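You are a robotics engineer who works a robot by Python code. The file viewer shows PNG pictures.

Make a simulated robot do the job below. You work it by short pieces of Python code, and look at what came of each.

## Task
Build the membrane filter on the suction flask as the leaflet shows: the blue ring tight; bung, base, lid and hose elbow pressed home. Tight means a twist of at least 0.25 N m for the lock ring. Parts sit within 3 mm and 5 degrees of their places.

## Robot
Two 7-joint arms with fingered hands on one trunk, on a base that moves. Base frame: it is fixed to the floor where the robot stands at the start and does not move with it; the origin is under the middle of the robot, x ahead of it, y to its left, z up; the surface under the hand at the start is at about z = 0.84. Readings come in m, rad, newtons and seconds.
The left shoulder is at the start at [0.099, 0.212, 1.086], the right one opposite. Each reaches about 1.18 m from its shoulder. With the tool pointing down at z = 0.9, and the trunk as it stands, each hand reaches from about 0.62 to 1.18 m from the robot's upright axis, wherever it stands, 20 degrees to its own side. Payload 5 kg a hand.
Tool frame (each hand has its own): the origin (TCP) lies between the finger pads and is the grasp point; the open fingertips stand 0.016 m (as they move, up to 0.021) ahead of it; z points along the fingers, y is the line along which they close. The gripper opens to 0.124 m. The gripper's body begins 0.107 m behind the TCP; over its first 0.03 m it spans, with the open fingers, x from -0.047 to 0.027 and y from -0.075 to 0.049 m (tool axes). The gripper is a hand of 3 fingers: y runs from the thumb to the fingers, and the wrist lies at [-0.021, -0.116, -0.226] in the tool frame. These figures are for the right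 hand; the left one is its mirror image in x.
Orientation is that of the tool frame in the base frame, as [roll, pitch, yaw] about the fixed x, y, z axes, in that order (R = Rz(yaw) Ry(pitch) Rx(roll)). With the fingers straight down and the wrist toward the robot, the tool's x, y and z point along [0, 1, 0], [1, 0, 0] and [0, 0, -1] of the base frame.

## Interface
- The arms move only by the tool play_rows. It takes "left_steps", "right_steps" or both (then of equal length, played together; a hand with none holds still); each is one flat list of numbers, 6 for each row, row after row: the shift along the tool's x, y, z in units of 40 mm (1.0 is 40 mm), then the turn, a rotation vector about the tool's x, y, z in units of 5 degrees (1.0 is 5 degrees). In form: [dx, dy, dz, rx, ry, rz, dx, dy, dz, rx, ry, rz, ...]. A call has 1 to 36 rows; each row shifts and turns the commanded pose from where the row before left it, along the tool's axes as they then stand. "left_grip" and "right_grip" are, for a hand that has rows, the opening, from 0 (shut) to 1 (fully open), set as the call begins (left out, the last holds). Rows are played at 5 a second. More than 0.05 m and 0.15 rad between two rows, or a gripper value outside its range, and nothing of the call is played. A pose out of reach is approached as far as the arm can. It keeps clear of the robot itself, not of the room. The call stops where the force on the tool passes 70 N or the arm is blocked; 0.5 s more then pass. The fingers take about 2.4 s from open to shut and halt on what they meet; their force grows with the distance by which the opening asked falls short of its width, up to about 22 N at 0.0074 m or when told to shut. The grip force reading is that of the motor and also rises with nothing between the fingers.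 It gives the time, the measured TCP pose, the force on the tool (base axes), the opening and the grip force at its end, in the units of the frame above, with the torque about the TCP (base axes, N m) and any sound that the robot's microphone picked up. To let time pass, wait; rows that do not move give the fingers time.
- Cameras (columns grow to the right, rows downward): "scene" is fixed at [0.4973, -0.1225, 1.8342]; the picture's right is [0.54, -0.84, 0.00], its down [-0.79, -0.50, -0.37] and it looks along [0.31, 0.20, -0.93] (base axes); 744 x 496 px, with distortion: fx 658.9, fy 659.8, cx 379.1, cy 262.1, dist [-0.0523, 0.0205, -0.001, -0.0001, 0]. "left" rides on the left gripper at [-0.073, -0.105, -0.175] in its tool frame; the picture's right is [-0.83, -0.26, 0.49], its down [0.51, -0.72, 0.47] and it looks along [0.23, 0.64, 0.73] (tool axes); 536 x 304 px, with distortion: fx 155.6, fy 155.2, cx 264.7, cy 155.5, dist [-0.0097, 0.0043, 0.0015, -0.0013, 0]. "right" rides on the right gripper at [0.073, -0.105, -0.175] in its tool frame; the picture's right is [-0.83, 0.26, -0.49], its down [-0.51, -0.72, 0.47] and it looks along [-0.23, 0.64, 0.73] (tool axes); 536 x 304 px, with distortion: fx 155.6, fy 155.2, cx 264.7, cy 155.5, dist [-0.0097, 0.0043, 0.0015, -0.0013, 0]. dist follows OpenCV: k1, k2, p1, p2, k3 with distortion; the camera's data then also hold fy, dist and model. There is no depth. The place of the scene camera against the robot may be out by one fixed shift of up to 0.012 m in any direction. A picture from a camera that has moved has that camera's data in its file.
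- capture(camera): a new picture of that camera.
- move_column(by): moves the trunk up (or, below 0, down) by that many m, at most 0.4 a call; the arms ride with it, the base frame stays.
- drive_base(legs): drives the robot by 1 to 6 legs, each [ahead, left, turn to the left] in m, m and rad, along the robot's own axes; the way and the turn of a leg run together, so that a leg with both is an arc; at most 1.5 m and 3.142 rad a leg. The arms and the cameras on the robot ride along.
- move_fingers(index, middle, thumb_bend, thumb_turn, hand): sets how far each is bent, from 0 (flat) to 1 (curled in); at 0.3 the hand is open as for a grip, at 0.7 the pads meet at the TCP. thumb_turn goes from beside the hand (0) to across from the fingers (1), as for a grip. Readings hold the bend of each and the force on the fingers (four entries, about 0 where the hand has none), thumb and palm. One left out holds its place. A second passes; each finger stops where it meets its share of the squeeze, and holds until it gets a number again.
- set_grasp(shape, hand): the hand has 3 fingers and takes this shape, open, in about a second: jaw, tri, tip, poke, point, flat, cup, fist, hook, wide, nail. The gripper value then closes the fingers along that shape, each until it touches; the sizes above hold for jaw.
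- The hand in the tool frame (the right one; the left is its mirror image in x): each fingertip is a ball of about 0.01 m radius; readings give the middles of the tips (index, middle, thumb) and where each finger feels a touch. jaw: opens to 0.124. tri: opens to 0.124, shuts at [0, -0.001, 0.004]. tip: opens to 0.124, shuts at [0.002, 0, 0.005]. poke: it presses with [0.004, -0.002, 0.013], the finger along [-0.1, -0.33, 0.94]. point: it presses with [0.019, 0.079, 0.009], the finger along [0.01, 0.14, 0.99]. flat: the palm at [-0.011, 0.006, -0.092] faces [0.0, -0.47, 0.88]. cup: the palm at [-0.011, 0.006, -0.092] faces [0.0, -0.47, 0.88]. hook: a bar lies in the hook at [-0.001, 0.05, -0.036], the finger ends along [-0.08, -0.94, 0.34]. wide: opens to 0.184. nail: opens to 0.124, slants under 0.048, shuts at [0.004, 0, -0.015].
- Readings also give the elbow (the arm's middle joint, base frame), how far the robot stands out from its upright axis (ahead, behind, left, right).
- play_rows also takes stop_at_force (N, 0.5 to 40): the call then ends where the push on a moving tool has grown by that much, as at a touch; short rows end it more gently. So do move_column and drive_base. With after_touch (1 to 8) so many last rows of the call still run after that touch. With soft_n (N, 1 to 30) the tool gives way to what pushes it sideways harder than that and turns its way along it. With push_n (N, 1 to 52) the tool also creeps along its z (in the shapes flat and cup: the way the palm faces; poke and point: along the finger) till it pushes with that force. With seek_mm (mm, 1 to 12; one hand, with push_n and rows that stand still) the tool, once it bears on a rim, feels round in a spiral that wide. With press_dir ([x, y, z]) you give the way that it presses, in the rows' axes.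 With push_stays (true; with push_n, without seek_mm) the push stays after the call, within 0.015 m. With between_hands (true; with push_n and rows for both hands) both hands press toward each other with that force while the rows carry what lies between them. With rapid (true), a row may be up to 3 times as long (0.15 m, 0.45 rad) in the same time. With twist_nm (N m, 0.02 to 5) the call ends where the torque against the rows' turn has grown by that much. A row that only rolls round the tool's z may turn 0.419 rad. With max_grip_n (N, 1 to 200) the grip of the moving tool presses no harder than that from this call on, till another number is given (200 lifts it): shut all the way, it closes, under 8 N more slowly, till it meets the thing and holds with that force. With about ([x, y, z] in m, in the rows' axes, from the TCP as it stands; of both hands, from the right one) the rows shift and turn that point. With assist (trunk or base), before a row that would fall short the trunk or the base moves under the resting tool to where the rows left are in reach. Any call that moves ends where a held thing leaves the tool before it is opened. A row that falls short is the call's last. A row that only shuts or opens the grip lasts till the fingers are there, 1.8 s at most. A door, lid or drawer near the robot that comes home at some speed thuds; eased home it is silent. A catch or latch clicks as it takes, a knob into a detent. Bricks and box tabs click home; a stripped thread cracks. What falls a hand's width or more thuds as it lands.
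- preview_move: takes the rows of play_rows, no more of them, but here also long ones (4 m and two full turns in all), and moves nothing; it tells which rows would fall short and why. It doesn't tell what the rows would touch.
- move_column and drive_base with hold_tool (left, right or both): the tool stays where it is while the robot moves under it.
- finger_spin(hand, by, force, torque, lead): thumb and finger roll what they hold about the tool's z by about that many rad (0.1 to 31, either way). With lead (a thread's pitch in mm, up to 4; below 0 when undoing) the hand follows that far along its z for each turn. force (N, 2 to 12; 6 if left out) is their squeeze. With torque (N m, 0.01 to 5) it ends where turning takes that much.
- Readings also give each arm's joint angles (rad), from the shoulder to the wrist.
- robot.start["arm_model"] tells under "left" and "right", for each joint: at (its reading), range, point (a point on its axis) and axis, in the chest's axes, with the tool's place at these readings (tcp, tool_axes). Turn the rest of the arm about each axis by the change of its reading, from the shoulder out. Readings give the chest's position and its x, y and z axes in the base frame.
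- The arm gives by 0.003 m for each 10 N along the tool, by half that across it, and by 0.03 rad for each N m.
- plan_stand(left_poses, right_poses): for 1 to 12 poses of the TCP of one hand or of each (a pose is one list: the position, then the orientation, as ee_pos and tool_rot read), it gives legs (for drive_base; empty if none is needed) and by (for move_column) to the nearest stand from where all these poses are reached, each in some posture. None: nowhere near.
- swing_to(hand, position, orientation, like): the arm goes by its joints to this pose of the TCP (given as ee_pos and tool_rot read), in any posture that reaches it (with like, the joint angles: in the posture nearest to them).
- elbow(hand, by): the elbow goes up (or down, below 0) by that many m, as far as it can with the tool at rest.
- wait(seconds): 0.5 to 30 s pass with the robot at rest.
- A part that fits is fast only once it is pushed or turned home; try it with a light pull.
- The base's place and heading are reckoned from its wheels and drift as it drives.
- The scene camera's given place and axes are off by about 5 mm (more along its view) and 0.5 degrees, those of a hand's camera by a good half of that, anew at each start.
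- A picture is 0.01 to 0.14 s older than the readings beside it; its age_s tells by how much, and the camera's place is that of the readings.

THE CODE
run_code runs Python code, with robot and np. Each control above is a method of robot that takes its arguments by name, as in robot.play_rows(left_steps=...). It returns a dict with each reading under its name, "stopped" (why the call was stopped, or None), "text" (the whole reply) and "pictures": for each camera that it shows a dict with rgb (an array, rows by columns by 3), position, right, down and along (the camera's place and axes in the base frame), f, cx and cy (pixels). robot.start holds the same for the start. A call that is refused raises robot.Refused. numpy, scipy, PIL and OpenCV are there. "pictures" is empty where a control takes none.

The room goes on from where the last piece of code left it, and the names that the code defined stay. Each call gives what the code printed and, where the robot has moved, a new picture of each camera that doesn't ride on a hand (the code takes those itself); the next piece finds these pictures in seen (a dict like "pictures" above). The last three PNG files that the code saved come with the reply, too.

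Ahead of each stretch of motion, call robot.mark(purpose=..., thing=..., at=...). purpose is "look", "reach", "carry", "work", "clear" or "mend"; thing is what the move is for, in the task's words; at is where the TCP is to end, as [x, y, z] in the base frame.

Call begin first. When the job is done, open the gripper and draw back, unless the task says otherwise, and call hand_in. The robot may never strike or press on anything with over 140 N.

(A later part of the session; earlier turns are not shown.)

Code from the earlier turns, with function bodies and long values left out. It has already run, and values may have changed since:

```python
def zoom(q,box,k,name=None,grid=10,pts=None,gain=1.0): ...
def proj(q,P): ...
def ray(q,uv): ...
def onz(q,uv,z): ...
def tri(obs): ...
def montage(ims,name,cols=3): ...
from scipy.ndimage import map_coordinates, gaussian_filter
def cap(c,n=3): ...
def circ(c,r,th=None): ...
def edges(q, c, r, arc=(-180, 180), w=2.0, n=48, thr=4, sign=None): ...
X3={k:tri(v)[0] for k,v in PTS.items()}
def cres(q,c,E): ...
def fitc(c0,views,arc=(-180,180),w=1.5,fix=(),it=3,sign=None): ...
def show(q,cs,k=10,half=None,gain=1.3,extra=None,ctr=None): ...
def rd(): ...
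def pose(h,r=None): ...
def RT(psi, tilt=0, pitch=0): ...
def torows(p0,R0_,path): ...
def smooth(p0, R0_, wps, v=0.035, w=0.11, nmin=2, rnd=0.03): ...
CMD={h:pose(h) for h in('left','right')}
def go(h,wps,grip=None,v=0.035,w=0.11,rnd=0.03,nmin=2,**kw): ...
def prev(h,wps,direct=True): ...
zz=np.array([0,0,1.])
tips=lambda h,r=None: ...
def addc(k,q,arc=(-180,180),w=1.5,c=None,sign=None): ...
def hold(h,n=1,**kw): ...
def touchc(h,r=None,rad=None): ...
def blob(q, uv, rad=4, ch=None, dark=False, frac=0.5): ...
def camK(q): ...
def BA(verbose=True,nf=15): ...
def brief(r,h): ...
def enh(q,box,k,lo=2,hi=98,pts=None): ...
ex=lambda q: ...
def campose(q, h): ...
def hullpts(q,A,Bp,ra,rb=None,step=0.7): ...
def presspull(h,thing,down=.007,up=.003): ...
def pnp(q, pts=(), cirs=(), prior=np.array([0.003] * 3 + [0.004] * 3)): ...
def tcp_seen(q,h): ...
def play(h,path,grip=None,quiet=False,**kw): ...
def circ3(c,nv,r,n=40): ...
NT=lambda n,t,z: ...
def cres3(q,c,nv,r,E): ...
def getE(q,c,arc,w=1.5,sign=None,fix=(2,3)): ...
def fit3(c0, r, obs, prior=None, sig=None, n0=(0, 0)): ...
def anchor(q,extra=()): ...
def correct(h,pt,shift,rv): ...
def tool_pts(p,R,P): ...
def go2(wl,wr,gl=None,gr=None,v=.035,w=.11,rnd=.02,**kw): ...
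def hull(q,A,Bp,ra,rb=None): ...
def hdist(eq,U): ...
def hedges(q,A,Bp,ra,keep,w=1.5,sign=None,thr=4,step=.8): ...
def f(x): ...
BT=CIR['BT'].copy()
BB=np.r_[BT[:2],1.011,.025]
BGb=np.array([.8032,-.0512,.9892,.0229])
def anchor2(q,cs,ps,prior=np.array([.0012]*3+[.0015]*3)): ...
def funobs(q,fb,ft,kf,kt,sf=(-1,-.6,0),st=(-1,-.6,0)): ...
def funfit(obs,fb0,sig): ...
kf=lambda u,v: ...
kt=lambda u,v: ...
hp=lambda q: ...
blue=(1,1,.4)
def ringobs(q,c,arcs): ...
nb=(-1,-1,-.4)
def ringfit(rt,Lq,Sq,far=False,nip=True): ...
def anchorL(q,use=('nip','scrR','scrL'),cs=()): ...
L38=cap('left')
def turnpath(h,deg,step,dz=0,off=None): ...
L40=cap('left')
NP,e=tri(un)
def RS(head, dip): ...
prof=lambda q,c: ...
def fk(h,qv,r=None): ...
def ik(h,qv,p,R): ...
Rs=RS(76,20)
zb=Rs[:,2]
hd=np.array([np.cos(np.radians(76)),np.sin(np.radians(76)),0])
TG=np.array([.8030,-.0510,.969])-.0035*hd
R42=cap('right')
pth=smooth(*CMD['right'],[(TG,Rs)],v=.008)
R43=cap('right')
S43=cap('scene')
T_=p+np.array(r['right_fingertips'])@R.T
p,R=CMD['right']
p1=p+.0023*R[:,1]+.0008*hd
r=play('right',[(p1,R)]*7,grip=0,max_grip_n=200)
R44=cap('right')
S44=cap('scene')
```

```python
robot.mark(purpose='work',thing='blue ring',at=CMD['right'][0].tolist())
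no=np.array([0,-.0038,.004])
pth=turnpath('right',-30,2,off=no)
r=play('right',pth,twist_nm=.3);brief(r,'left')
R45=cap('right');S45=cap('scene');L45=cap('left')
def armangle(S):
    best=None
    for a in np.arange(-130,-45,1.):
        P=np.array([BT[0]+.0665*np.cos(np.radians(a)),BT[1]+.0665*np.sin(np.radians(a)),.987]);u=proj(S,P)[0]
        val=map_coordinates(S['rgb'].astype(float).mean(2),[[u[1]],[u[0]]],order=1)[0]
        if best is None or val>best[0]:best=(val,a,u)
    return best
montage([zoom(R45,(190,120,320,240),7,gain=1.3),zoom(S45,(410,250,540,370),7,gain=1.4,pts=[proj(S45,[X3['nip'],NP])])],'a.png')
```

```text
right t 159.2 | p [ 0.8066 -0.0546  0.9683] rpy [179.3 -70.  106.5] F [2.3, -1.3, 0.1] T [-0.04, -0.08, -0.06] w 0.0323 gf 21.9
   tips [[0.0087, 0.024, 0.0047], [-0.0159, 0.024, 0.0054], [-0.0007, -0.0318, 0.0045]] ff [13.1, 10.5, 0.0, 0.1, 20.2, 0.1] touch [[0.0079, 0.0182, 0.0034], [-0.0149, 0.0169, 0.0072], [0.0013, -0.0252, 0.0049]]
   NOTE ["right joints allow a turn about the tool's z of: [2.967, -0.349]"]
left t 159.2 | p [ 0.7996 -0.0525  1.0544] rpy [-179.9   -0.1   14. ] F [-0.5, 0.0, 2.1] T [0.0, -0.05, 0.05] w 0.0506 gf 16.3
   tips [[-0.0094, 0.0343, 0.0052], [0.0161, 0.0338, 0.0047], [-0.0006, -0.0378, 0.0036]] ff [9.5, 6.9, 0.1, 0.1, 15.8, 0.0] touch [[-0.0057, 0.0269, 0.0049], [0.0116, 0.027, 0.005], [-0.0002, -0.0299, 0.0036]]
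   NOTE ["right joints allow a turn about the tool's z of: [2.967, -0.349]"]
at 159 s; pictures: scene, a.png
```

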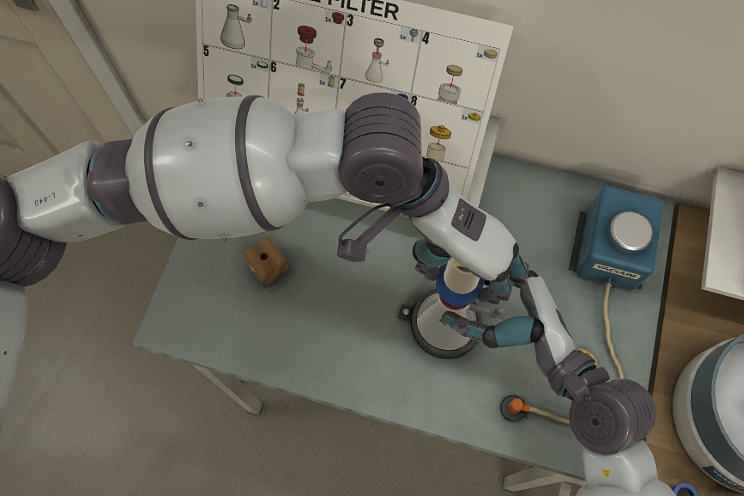

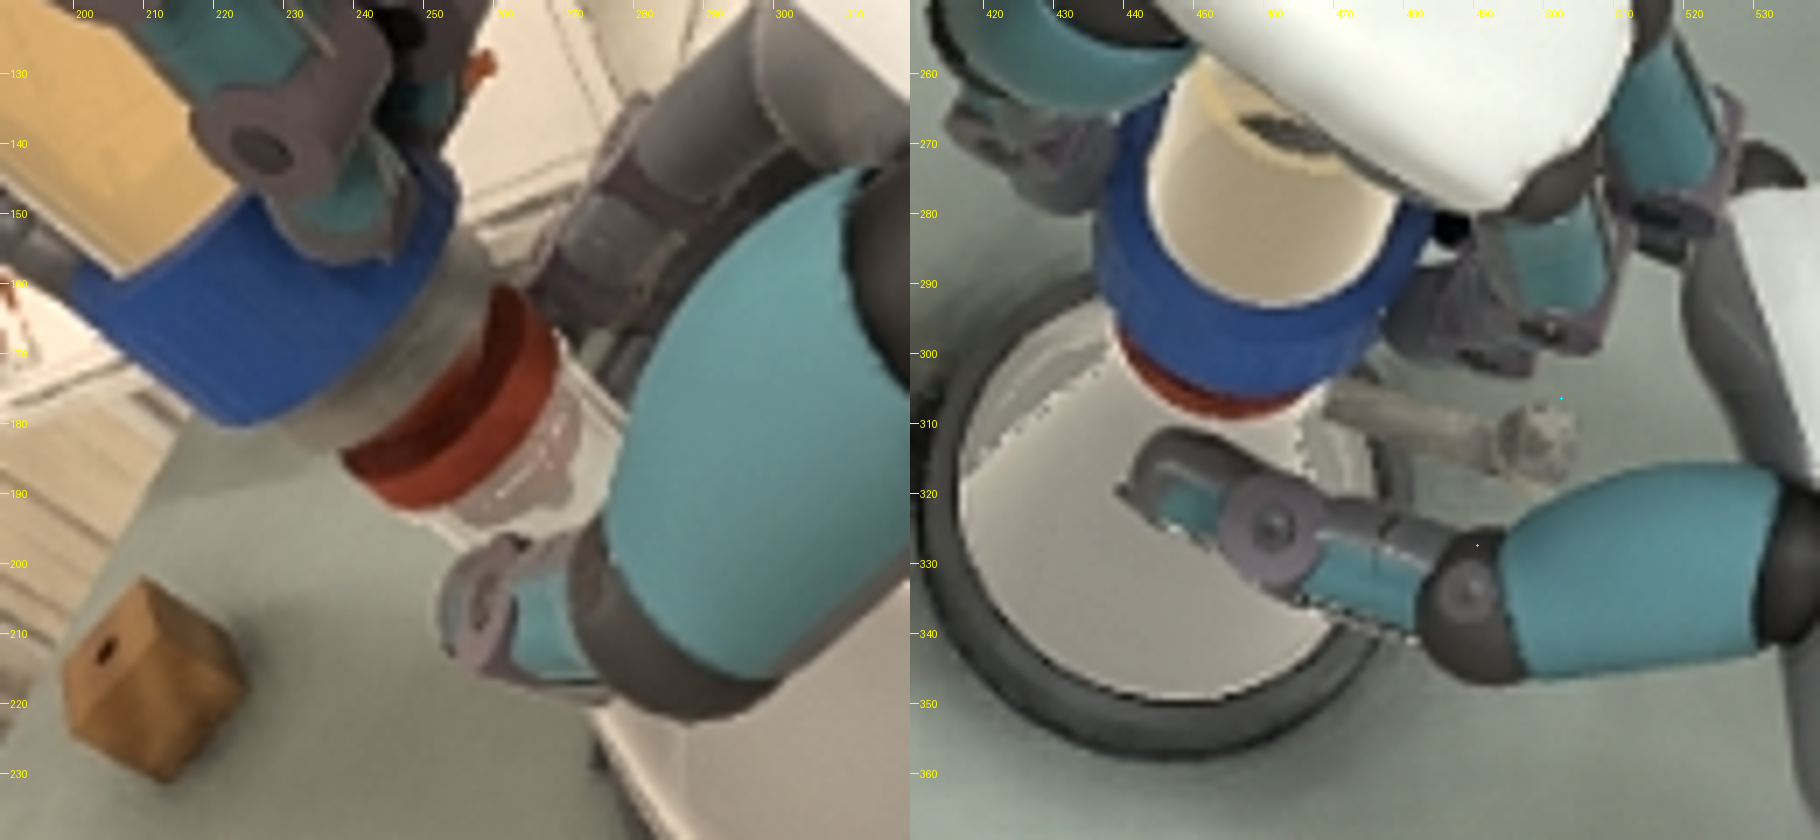

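```python
def expo(q):
    q['d']=np.zeros(6)
    cs=[(BB,edges(q,BB[:3],.025,(-60,60),w=3,sign=(-.3,-1,-1))),(BGb,edges(q,BGb[:3],BGb[3],(-55,55),w=3,sign=(1,1,1)))]
    pnp(q,[],cs,prior=np.array([.002]*3+[.002]*3))
    c,Es,e=fitc([*BB[:2],1.026,.03],[(q,(-50,30))],fix=(0,1,3),w=3,sign=(1,.7,-.5));return round(c[2]-BB[2],4),e
print('exposed head',expo(R43),expo(R44),expo(R45))
robot.mark(purpose='work',thing='blue ring',at=CMD['left'][0].tolist())
ro=np.array([.0035,-.0007,0])
pth=turnpath('left',66,3)
r=play('left',pth,twist_nm=.3);brief(r,'right');print(r['left_joint angles'])
R46=cap('right');S46=cap('scene');print(expo(R46))
montage([zoom(R46,(190,120,320,240),7,gain=1.3),zoom(S46,(410,250,540,370),7,gain=1.4,pts=[proj(S46,[X3['nip']])])],'a.png')
```

```text
exposed head (np.float64(0.0159), [0.15]) (np.float64(0.0158), [0.14]) (np.float64(0.0158), [0.13])
left t 163.9 | p [ 0.8    -0.0488  1.052 ] rpy [-179.7   -0.2  -51.9] F [-2.1, 0.1, 3.3] T [-0.01, 0.0, 0.01] w 0.0506 gf 16.0
   tips [[-0.0094, 0.0343, 0.0052], [0.0149, 0.035, 0.0046], [-0.0002, -0.0372, 0.0027]] ff [10.8, 6.8, 0.0, 0.1, 14.9, 0.0] touch [[-0.006, 0.0279, 0.0051], [0.0127, 0.0279, 0.0052], [-0.0001, -0.03, 0.0032]]
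   NOTE ["left joints allow a turn about the tool's z of: [0.524, -4.887]"]
right t 163.9 | p [ 0.8066 -0.0546  0.9681] rpy [179.6 -70.  106.3] F [5.4, -0.8, 0.0] T [-0.07, -0.01, -0.08] w 0.0323 gf 21.7
   tips [[0.0079, 0.0236, 0.0046], [-0.0147, 0.0248, 0.0051], [-0.0007, -0.0318, 0.0045]] ff [14.7, 11.1, 0.1, 0.1, 20.7, 0.1] touch [[0.0078, 0.0178, 0.0037], [-0.0142, 0.0175, 0.0063], [-0.0003, -0.024, 0.0051]]
   NOTE ["left joints allow a turn about the tool's z of: [0.524, -4.887]"]
[2.334, 0.197, -1.344, 0.944, 2.199, -1.88, -1.52]
(np.float64(0.0151), [0.16])
at 164 s; pictures: scene, a.png
```

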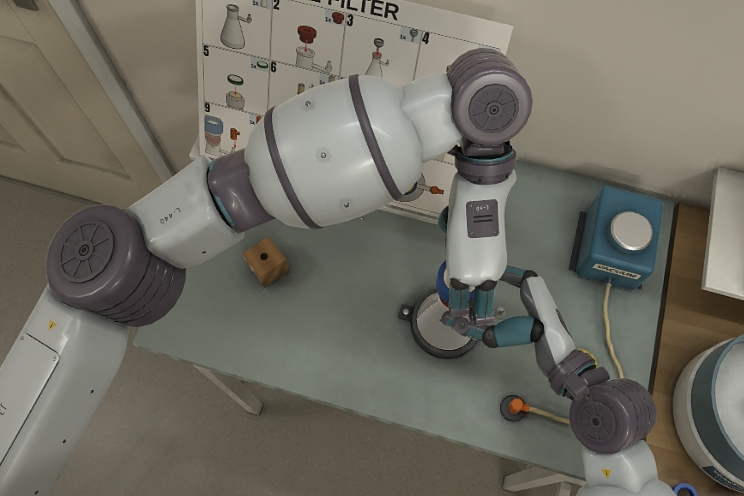

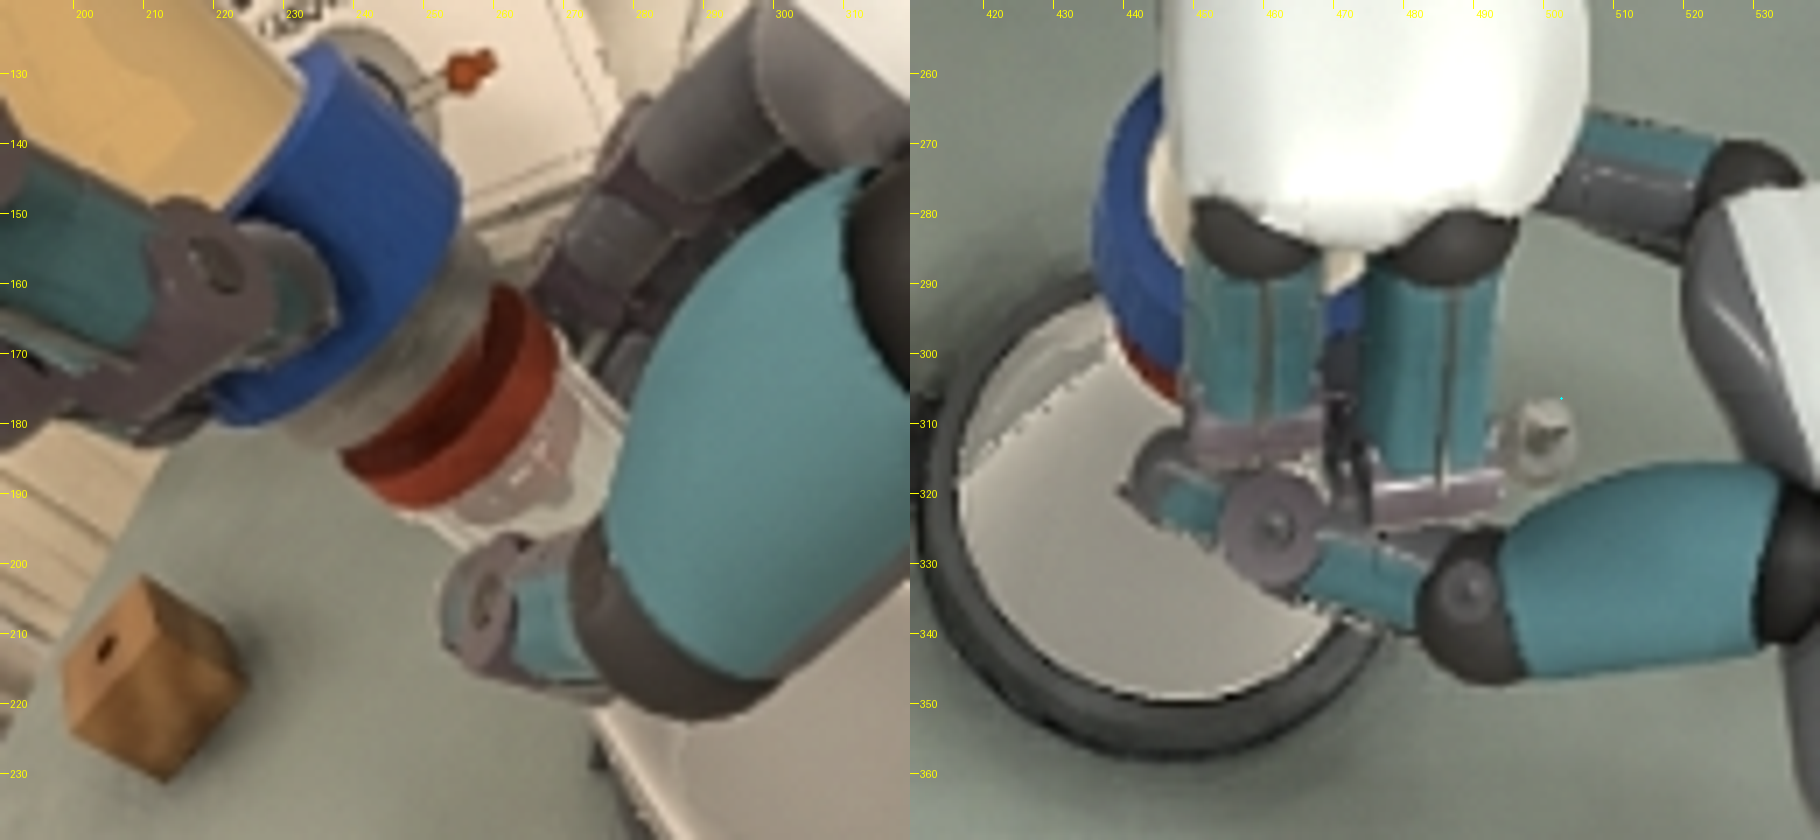

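```python
r=play('left',[(CMD['left'][0]+.0012*zz,CMD['left'][1])],grip=.66,quiet=True)
r=hold('left',1,grip=.66)
pa=campose(cap('left',1),'left')[0];pm=(pa+pose('left')[0])/2;R=CMD['left'][1];CMD['left']=(pm,R)
err=np.r_[BT[:2]-(pm+R@ro)[:2],1.0535-pm[2]];print(pm,err)
err=np.clip(err,-.0015,.0015)
pth=turnpath('left',-236,8);pth=[(p+err*min(1,(i+1)/8),R_) for i,(p,R_) in enumerate(pth)]
pv=robot.preview_move(left_steps=torows(*CMD['left'],pth))['text'];print(pv)
if r['left_gripper_width']>.075 and pv.startswith('every'):
    r=play('left',pth);brief(r,'right')
L47=cap('left');R47=cap('right');print(campose(L47,'left')[0])
montage([zoom(L47,(200,135,320,235),7,gain=1.5),zoom(R47,(170,100,300,220),7,gain=1.3)],'a.png')
```

```text
left t 165.3 | p [ 0.8008 -0.0495  1.0527] rpy [-179.6   -0.1  -51.7] F [-0.31, -0.3, -0.15] T [0.0, -0.02, 0.01] w 0.0803 gf 0.1
   tips [[-0.008, 0.0503, 0.0046], [0.015, 0.0498, 0.0047], [0.0, -0.0514, 0.0042]] ff [0.0, 0.0, 0.0, 0.1, 0.0, 0.0] touch None
   NOTE ["left joints allow a turn about the tool's z of: [0.349, -4.887]"]
[ 0.8001 -0.0497  1.0532] [-0.0003  0.0013  0.0003]
every row is in reach
left fingertips at the last pose, as now bent (base frame): [[0.811, 0.001, 1.048], [0.788, 0.0, 1.048], [0.81, -0.1, 1.049]]
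left t 171.8 | p [ 0.8067 -0.0502  1.0542] rpy [-179.6    0.  -176. ] F [0.0, 0.3, 0.2] T [0.0, 0.01, -0.02] w 0.0806 gf 0.0
   tips [[-0.008, 0.0503, 0.0046], [0.0152, 0.0517, 0.005], [0.0, -0.0524, 0.0031]] ff [0.0, 0.1, 0.1, 0.1, 0.0, 0.0] touch None
   NOTE ["left joints allow a turn about the tool's z of: [4.538, -0.698]"]
right t 171.8 | p [ 0.8067 -0.0547  0.9681] rpy [179.5 -69.9 106.6] F [1.1, -1.5, -0.2] T [-0.01, -0.04, 0.02] w 0.0324 gf 22.0
   tips [[0.0079, 0.0236, 0.0046], [-0.0147, 0.0248, 0.0051], [-0.0007, -0.0318, 0.0045]] ff [13.8, 9.2, 0.0, 0.0, 22.0, 0.0] touch [[0.0082, 0.0175, 0.0033], [-0.0146, 0.0167, 0.0071], [0.0015, -0.0244, 0.0051]]
   NOTE ["left joints allow a turn about the tool's z of: [4.538, -0.698]"]
[ 0.8067 -0.049   1.0544]
at 172 s; pictures: scene, a.png
```

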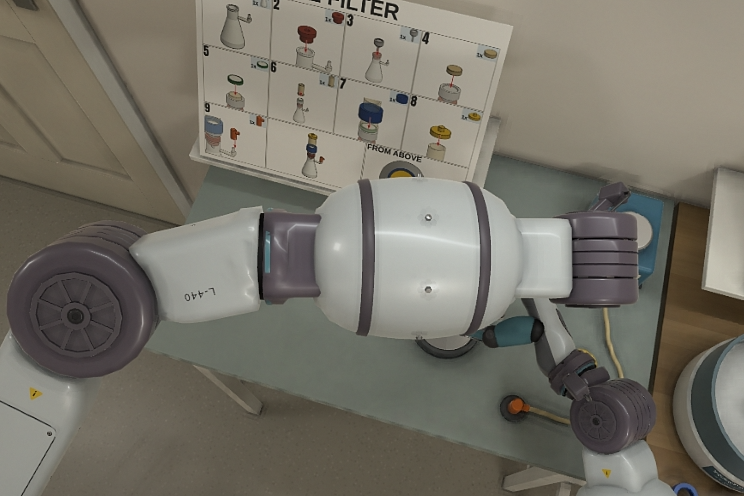

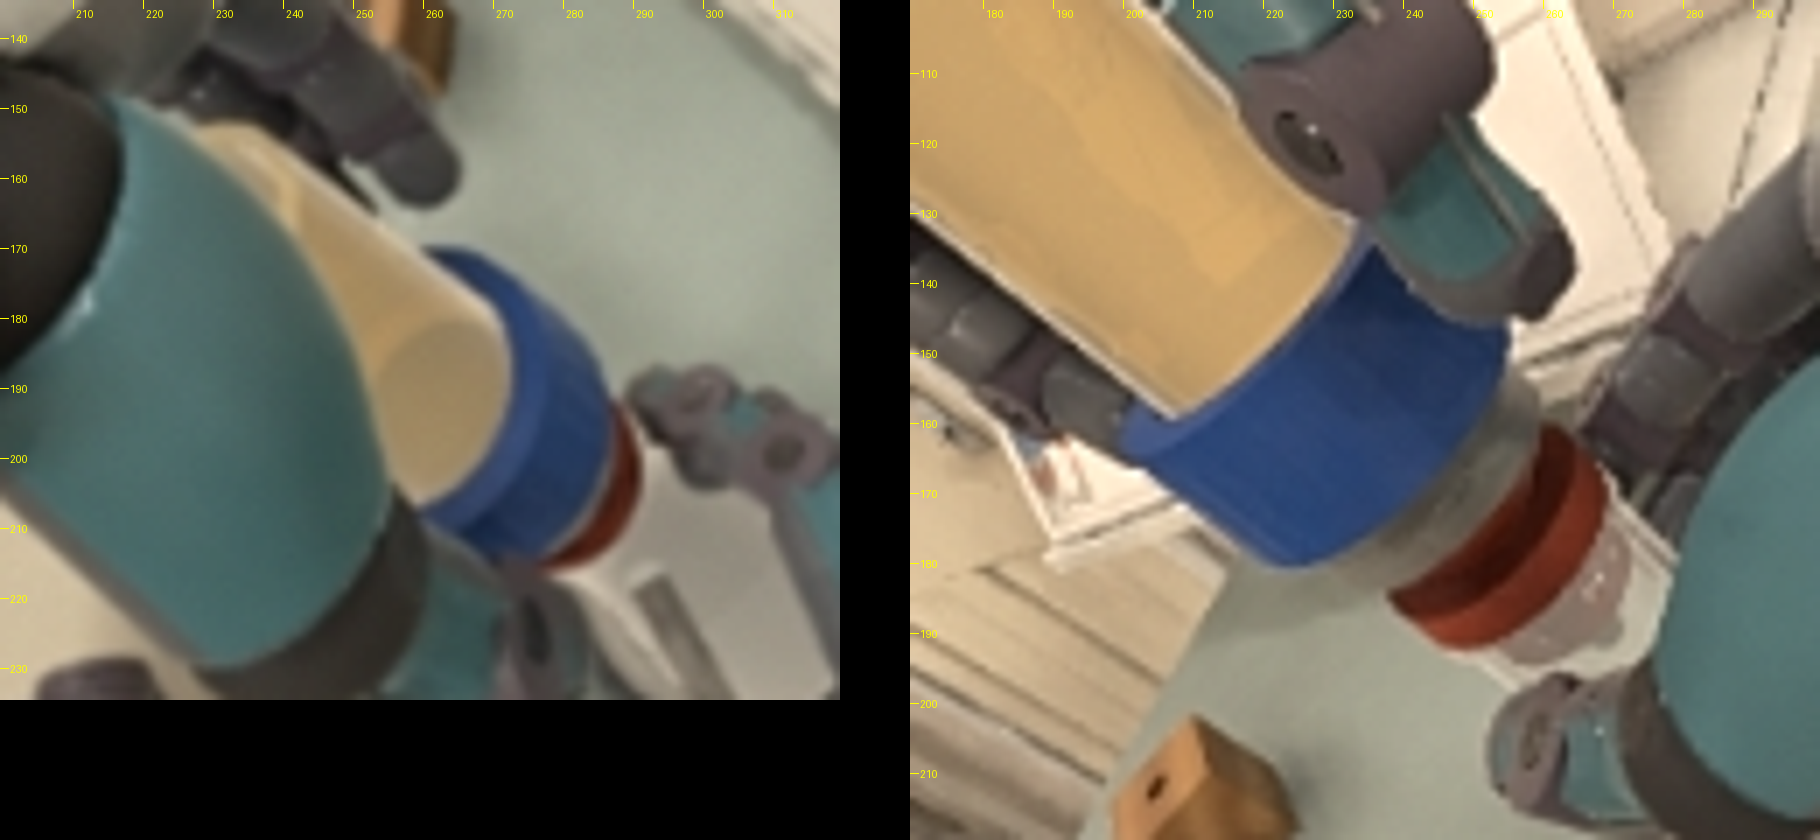

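```python
def ringrel(q,z):
    q['d']=np.zeros(6);p,R=campose(q,'left');c=p+R@[.004,-.001,0];c[2]=z
    for _ in range(2):
        o=ringobs(q,c,[(0,.0221,(-25,60),nb),(-.0298,.03,(-45,70),blue),(0,.03,(95,130),blue)])
        x,s=fit3(c,0,o,sig=np.array([.004,.004,.0007,.003,.003]));c=x[:3]
    return R.T@(c-p)
rel=ringrel(L47,1.0559);print(rel,ringrel(L40,1.0575),ringrel(L38,1.0585))
p,R=CMD['left']
sh=R@np.r_[np.clip(rel[:2]-[.003,-.0005],-.004,.004),0]-.0007*zz;print(sh)
r=play('left',[(p+sh,R)]*7,grip=0,max_grip_n=16);print(touchc('left'))
ro=np.r_[(touchc('left')[:2]+[.003,-.0005])/2,0]
if r['left_grasp_force']>10:
    pth=turnpath('left',180,5)
    r=play('left',pth,push_n=3,twist_nm=0.3);brief(r,'right')
R48=cap('right');S48=cap('scene');print(expo(R48))
montage([zoom(R48,(190,120,320,240),7,gain=1.3),zoom(S48,(410,250,540,370),7,gain=1.4,pts=[proj(S48,[X3['nip']])])],'a.png')
```

```text
[ 0.0077 -0.0004  0.0015] [0.0049 0.0006 0.0005] [0.0047 0.0011 0.0022]
[-0.004  -0.0002 -0.0007]
left t 173.7 | p [ 0.8029 -0.05    1.0525] rpy [-179.6    0.  -176. ] F [0.02, 0.14, -0.08] T [0.02, -0.01, -0.04] w 0.0516 gf 16.0
   tips [[-0.008, 0.0334, 0.0053], [0.0146, 0.0339, 0.0055], [-0.0006, -0.0399, 0.0033]] ff [9.3, 4.5, 0.0, 0.0, 13.9, 0.1] touch [[-0.0071, 0.027, 0.0055], [0.0144, 0.0254, 0.0044], [0.0003, -0.0322, 0.0032]]
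   NOTE ["left joints allow a turn about the tool's z of: [4.538, -0.698]"]
[ 0.0016 -0.002   0.0302]
left t 181.5 | p [ 0.7988 -0.0515  1.0514] rpy [-179.9    0.     3.9] F [1.9, -1.3, 2.4] T [0.03, 0.02, -0.02] w 0.0496 gf 16.0
   tips [[-0.0078, 0.0323, 0.0049], [0.0164, 0.0325, 0.0048], [0.0006, -0.0391, 0.0043]] ff [11.2, 6.6, 0.1, 0.1, 15.6, 0.0] touch [[-0.0069, 0.0266, 0.0045], [0.0147, 0.0267, 0.005], [0.0003, -0.0323, 0.0036]]
   NOTE ["left joints allow a turn about the tool's z of: [1.396, -3.84]"]
right t 181.5 | p [ 0.8061 -0.0541  0.9683] rpy [178.9 -69.9 107.1] F [0.0, 0.7, 1.0] T [-0.05, -0.12, -0.01] w 0.0325 gf 22.1
   tips [[0.0079, 0.0236, 0.0046], [-0.0152, 0.0233, 0.0057], [-0.0006, -0.0323, 0.003]] ff [14.7, 8.4, 0.0, 0.1, 22.1, 0.1] touch [[0.0089, 0.017, 0.004], [-0.0141, 0.0178, 0.007], [0.0015, -0.0233, 0.0039]]
   NOTE ["left joints allow a turn about the tool's z of: [1.396, -3.84]"]
(np.float64(0.0136), [0.13])
at 181 s; pictures: scene, a.png
```

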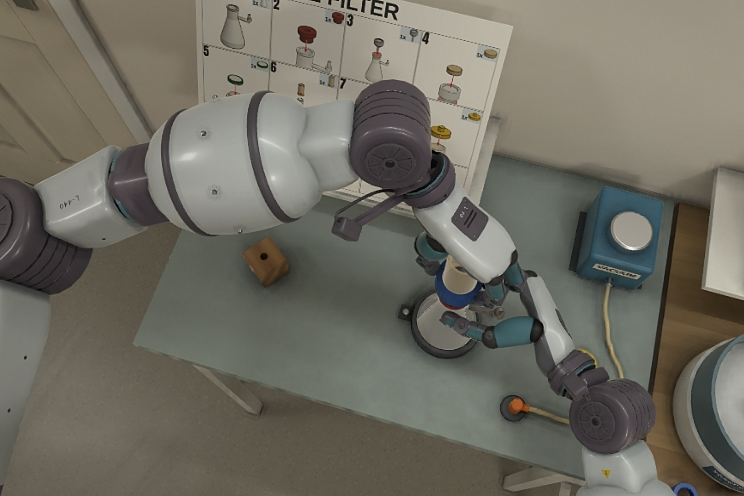

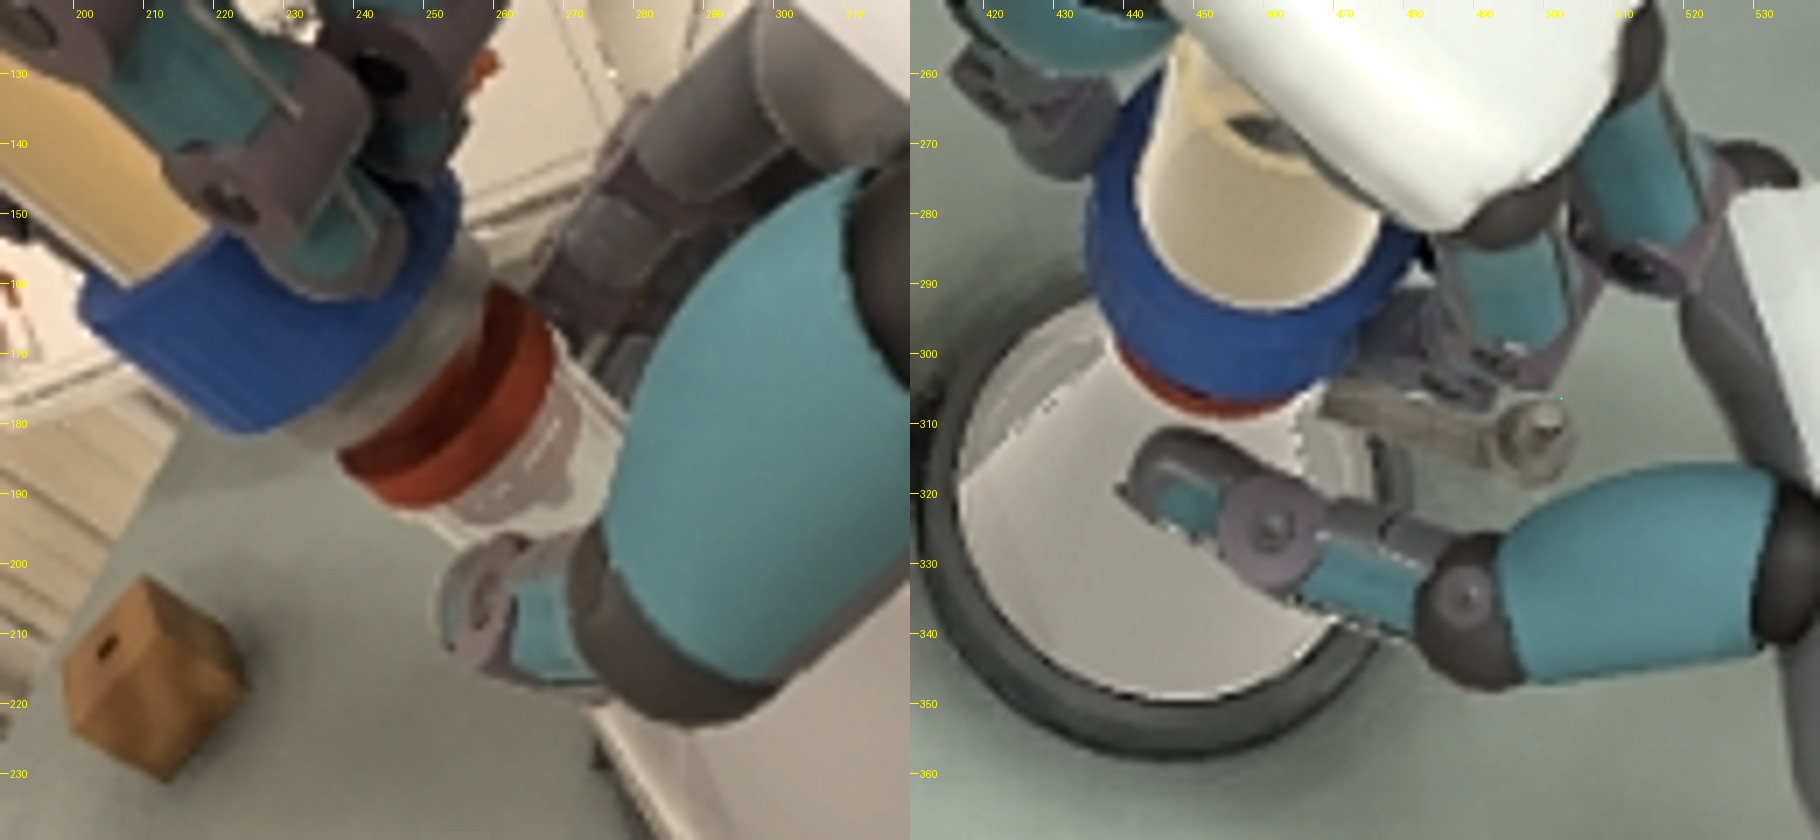

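```python
print(rd()['text'])
print(CMD['left'][0], ro)
Rp=cap('right');Lp=cap('left');Sp=cap('scene')
from PIL import Image
Image.fromarray(Rp['rgb']).resize((1608,912),Image.BICUBIC).save('r.png')
Image.fromarray(Lp['rgb']).resize((1608,912),Image.BICUBIC).save('l.png')
Image.fromarray(Sp['rgb']).resize((1488,992),Image.BICUBIC).save('s.png')
print(expo(Rp))
```

```text
time_s: 181.5
left_ee_pos: [0.7988, -0.0515, 1.0514]
left_tool_rot: [-3.139, 0.0, 0.068]
left_ft_force: [1.9, -1.3, 2.4]
left_ft_torque: [0.03, 0.02, -0.02]
left_gripper_width: 0.0496
left_grasp_force: 16.0
left_shape: jaw
left_bend: [0.55, 0.55, 0.52, 1.0]
left_finger forces: [11.2, 6.6, 0.1, 0.1, 15.6, 0.0]
left_fingertips: [[-0.0078, 0.0323, 0.0049], [0.0164, 0.0325, 0.0048], [0.0006, -0.0391, 0.0043]]
left_touch: [[-0.0069, 0.0266, 0.0045], [0.0147, 0.0267, 0.005], [0.0003, -0.0323, 0.0036]]
left_joint angles: [2.332, 0.456, -1.367, 1.391, 1.972, -1.293, -0.545]
left_elbow: [0.5404, 0.3892, 1.1541]
right_ee_pos: [0.8061, -0.0541, 0.9683]
right_tool_rot: [3.123, -1.22, 1.869]
right_ft_force: [0.0, 0.7, 1.0]
right_ft_torque: [-0.05, -0.12, -0.01]
right_gripper_width: 0.0325
right_grasp_force: 22.1
right_shape: jaw
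right_bend: [0.6, 0.6, 0.57, 1.0]
right_finger forces: [14.7, 8.4, 0.0, 0.1, 22.1, 0.1]
right_fingertips: [[0.0079, 0.0236, 0.0046], [-0.0152, 0.0233, 0.0057], [-0.0006, -0.0323, 0.003]]
right_touch: [[0.0089, 0.017, 0.004], [-0.0141, 0.0178, 0.007], [0.0015, -0.0233, 0.0039]]
right_joint angles: [1.616, 0.813, -0.866, 1.691, -1.203, 0.738, -2.529]
right_elbow: [0.4016, -0.5449, 0.9135]
left joints allow a turn about the tool's z of: [1.396, -3.84]
trunk travel left (down, up): [-0.278, 0.285]
robot x, y, heading: [-0.0024, 0.0032, 0.006]
stands out: [0.888, 0.297, 0.48, 0.637]
chest position: [0.082, 0.0004, 1.0992]
chest axes: [[0.8081, 0.0, -0.589], [0.0, 1.0, 0.0], [0.589, 0.0, 0.8081]]
[ 0.7988 -0.0515  1.0514] [ 0.0023 -0.0012  0.    ]
(np.float64(0.0136), [0.09])
at 181 s; pictures: r.png, l.png, s.png
```

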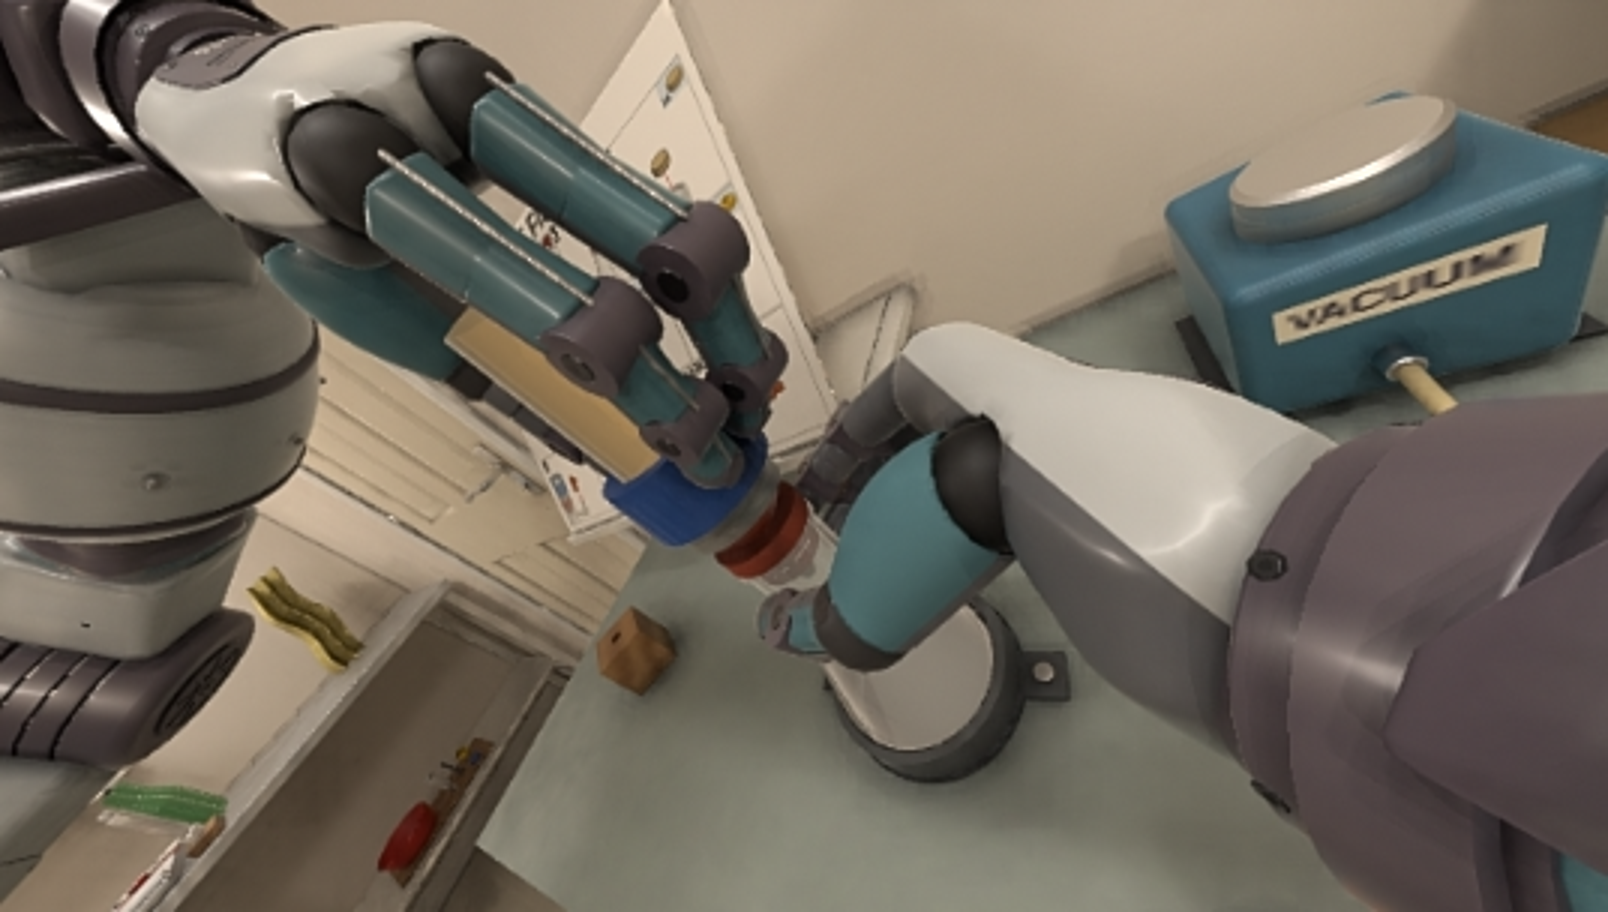

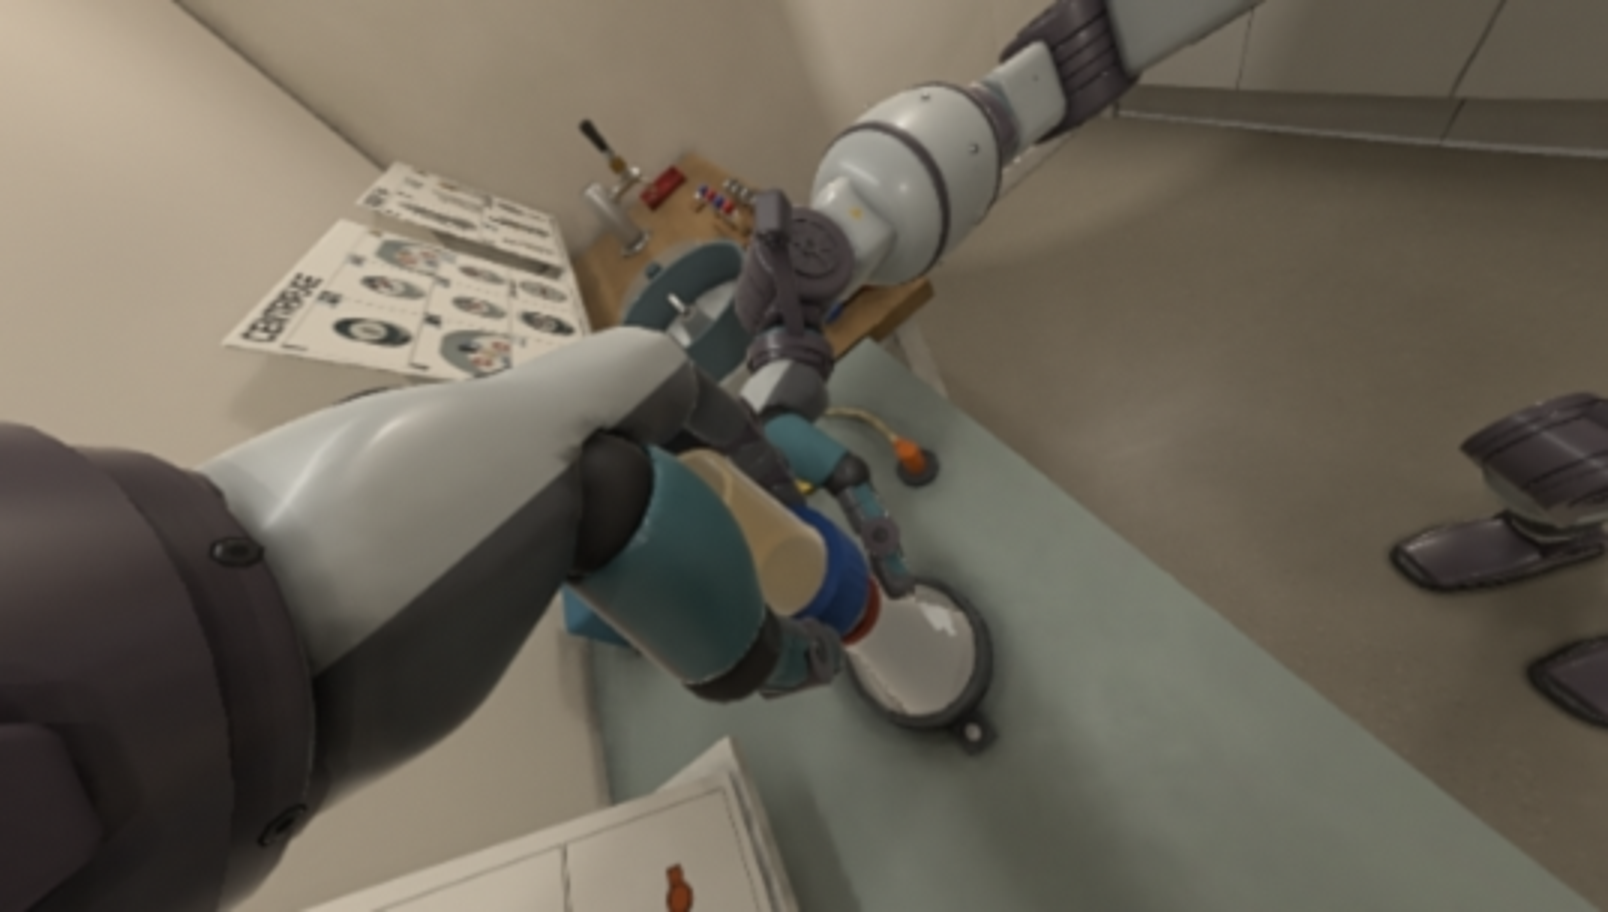

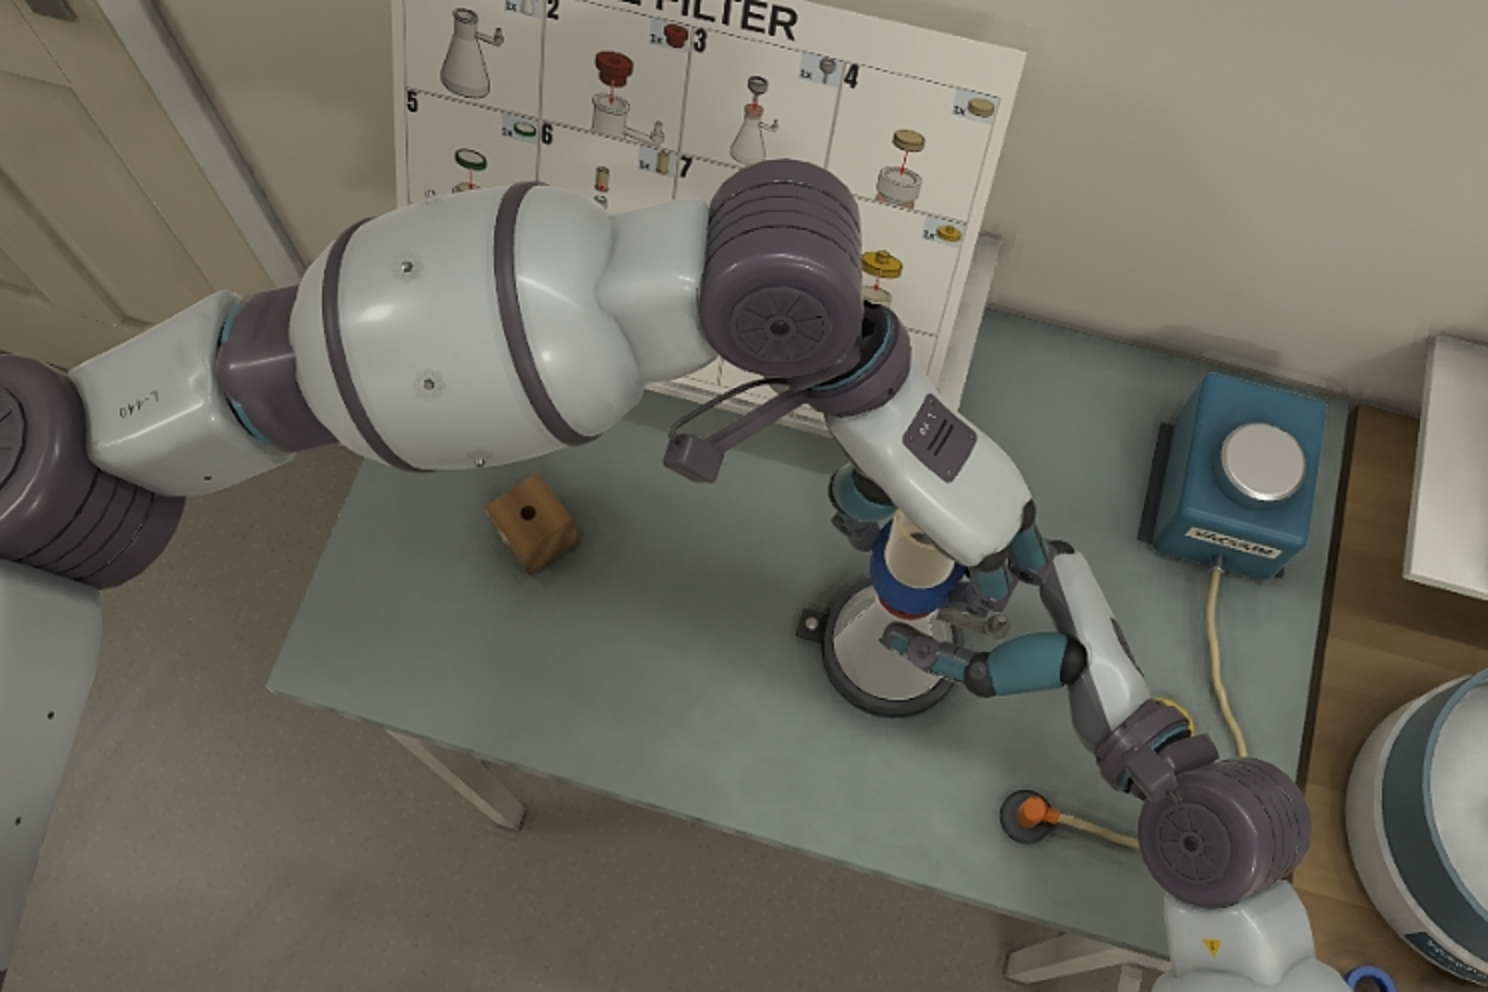

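```python
robot.mark(purpose='work',thing='blue ring',at=CMD['left'][0].tolist())
r=play('left',turnpath('left',58,4),push_n=3,twist_nm=0.3)
brief(r,'right')
Rp=cap('right');print(expo(Rp))
```

```text
left t 185.0 | p [ 0.7987 -0.0492  1.0523] rpy [-179.7    0.1  -53.9] F [1.1, -3.1, 1.6] T [-0.06, 0.04, 0.04] w 0.0484 gf 16.5
   tips [[-0.0078, 0.0323, 0.0049], [0.015, 0.0327, 0.0052], [-0.0005, -0.0406, 0.0047]] ff [11.1, 6.2, 0.1, 0.1, 15.8, 0.0] touch [[-0.0074, 0.0256, 0.0046], [0.0145, 0.0249, 0.005], [0.001, -0.0319, 0.0036]]
   NOTE ["left joints allow a turn about the tool's z of: [0.524, -4.887]"]
right t 185.0 | p [ 0.8063 -0.0543  0.9683] rpy [179.2 -69.9 106.8] F [0.4, 1.2, -1.1] T [-0.04, -0.05, -0.03] w 0.0325 gf 22.0
   tips [[0.0079, 0.0236, 0.0046], [-0.0147, 0.0227, 0.0042], [-0.0006, -0.0323, 0.003]] ff [14.4, 8.7, 0.0, 0.0, 21.4, 0.1] touch [[0.0087, 0.0183, 0.0041], [-0.0147, 0.0171, 0.0073], [0.0006, -0.0253, 0.0038]]
   NOTE ["left joints allow a turn about the tool's z of: [0.524, -4.887]"]
(np.float64(0.0132), [0.08])
at 185 s; pictures: scene
```

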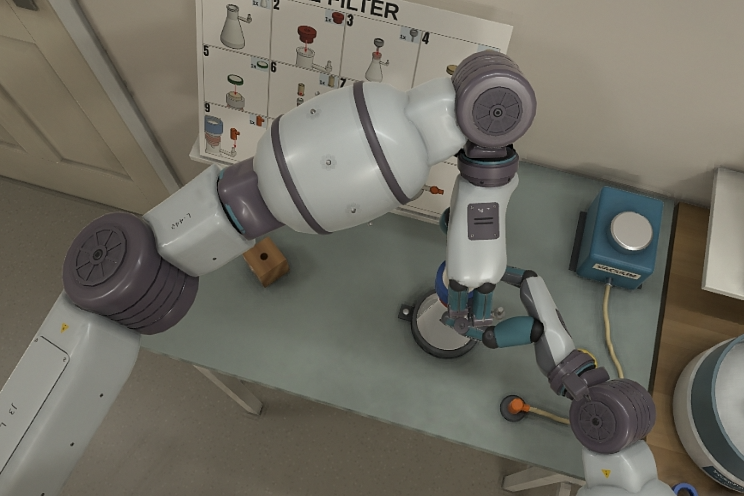

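```python
p,R=CMD['left'];print(p,p+R@ro)
robot.mark(purpose='reach',thing='blue ring',at=[0.8040,-0.0500,1.0520])
r=play('left',[(p+.0005*zz,R)],grip=.66)
print(r['left_gripper_width'])
if r['left_gripper_width']<.074: r=hold('left',1)
```

```text
[ 0.7987 -0.0492  1.0523] [ 0.801  -0.0503  1.0523]
left t 186.4 | p [ 0.7981 -0.0482  1.0516] rpy [-179.7    0.   -53.9] F [0.6, -0.6, -0.4] T [-0.02, -0.02, -0.01] w 0.0813 gf 0.0
   tips [[-0.0091, 0.0502, 0.0055], [0.016, 0.0508, 0.0048], [-0.0001, -0.0537, 0.0041]] ff [0.1, 0.1, 0.1, 0.1, 0.0, 0.1] touch None
   NOTE ["left joints allow a turn about the tool's z of: [0.349, -4.887]"]
0.0813
at 186 s; pictures: scene
```

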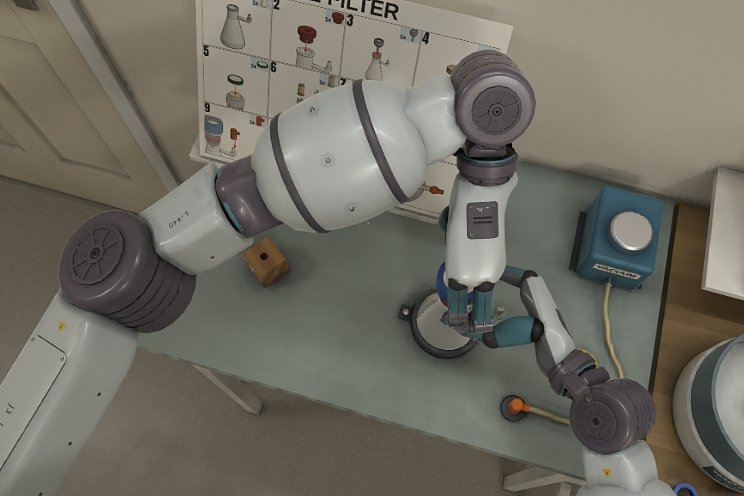

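```python
CMD['left']=(np.array([0.7981,-0.0482,1.0516]),CMD['left'][1])
pth=turnpath('left',-236,8)
cend=pth[-1][0]+pth[-1][1]@ro
tgt=np.array([0.8018,-0.0507,1.0520]);d=tgt-cend;print(d)
pth=[(p+d*(i+1)/len(pth),R) for i,(p,R) in enumerate(pth)]
r=play('left',pth)
Lp=cap('left');Rp=cap('right')
Image.fromarray(Rp['rgb']).resize((1608,912),Image.BICUBIC).save('r.png')
print(ringrel(Lp,1.054))
```

```text
[ 0.0014 -0.0014  0.0004]
left t 192.9 | p [ 0.8058 -0.0488  1.051 ] rpy [-179.4    0.2 -177.8] F [-0.8, -0.3, -0.5] T [-0.02, 0.03, 0.0] w 0.0809 gf 0.1
   tips [[-0.0091, 0.0502, 0.0055], [0.016, 0.0508, 0.0048], [0.0001, -0.0525, 0.0045]] ff [0.1, 0.1, 0.0, 0.1, 0.1, 0.0] touch None
   NOTE ["left joints allow a turn about the tool's z of: [4.538, -0.698]"]
[ 0.0045 -0.0008 -0.0009]
at 193 s; pictures: scene, r.png
```

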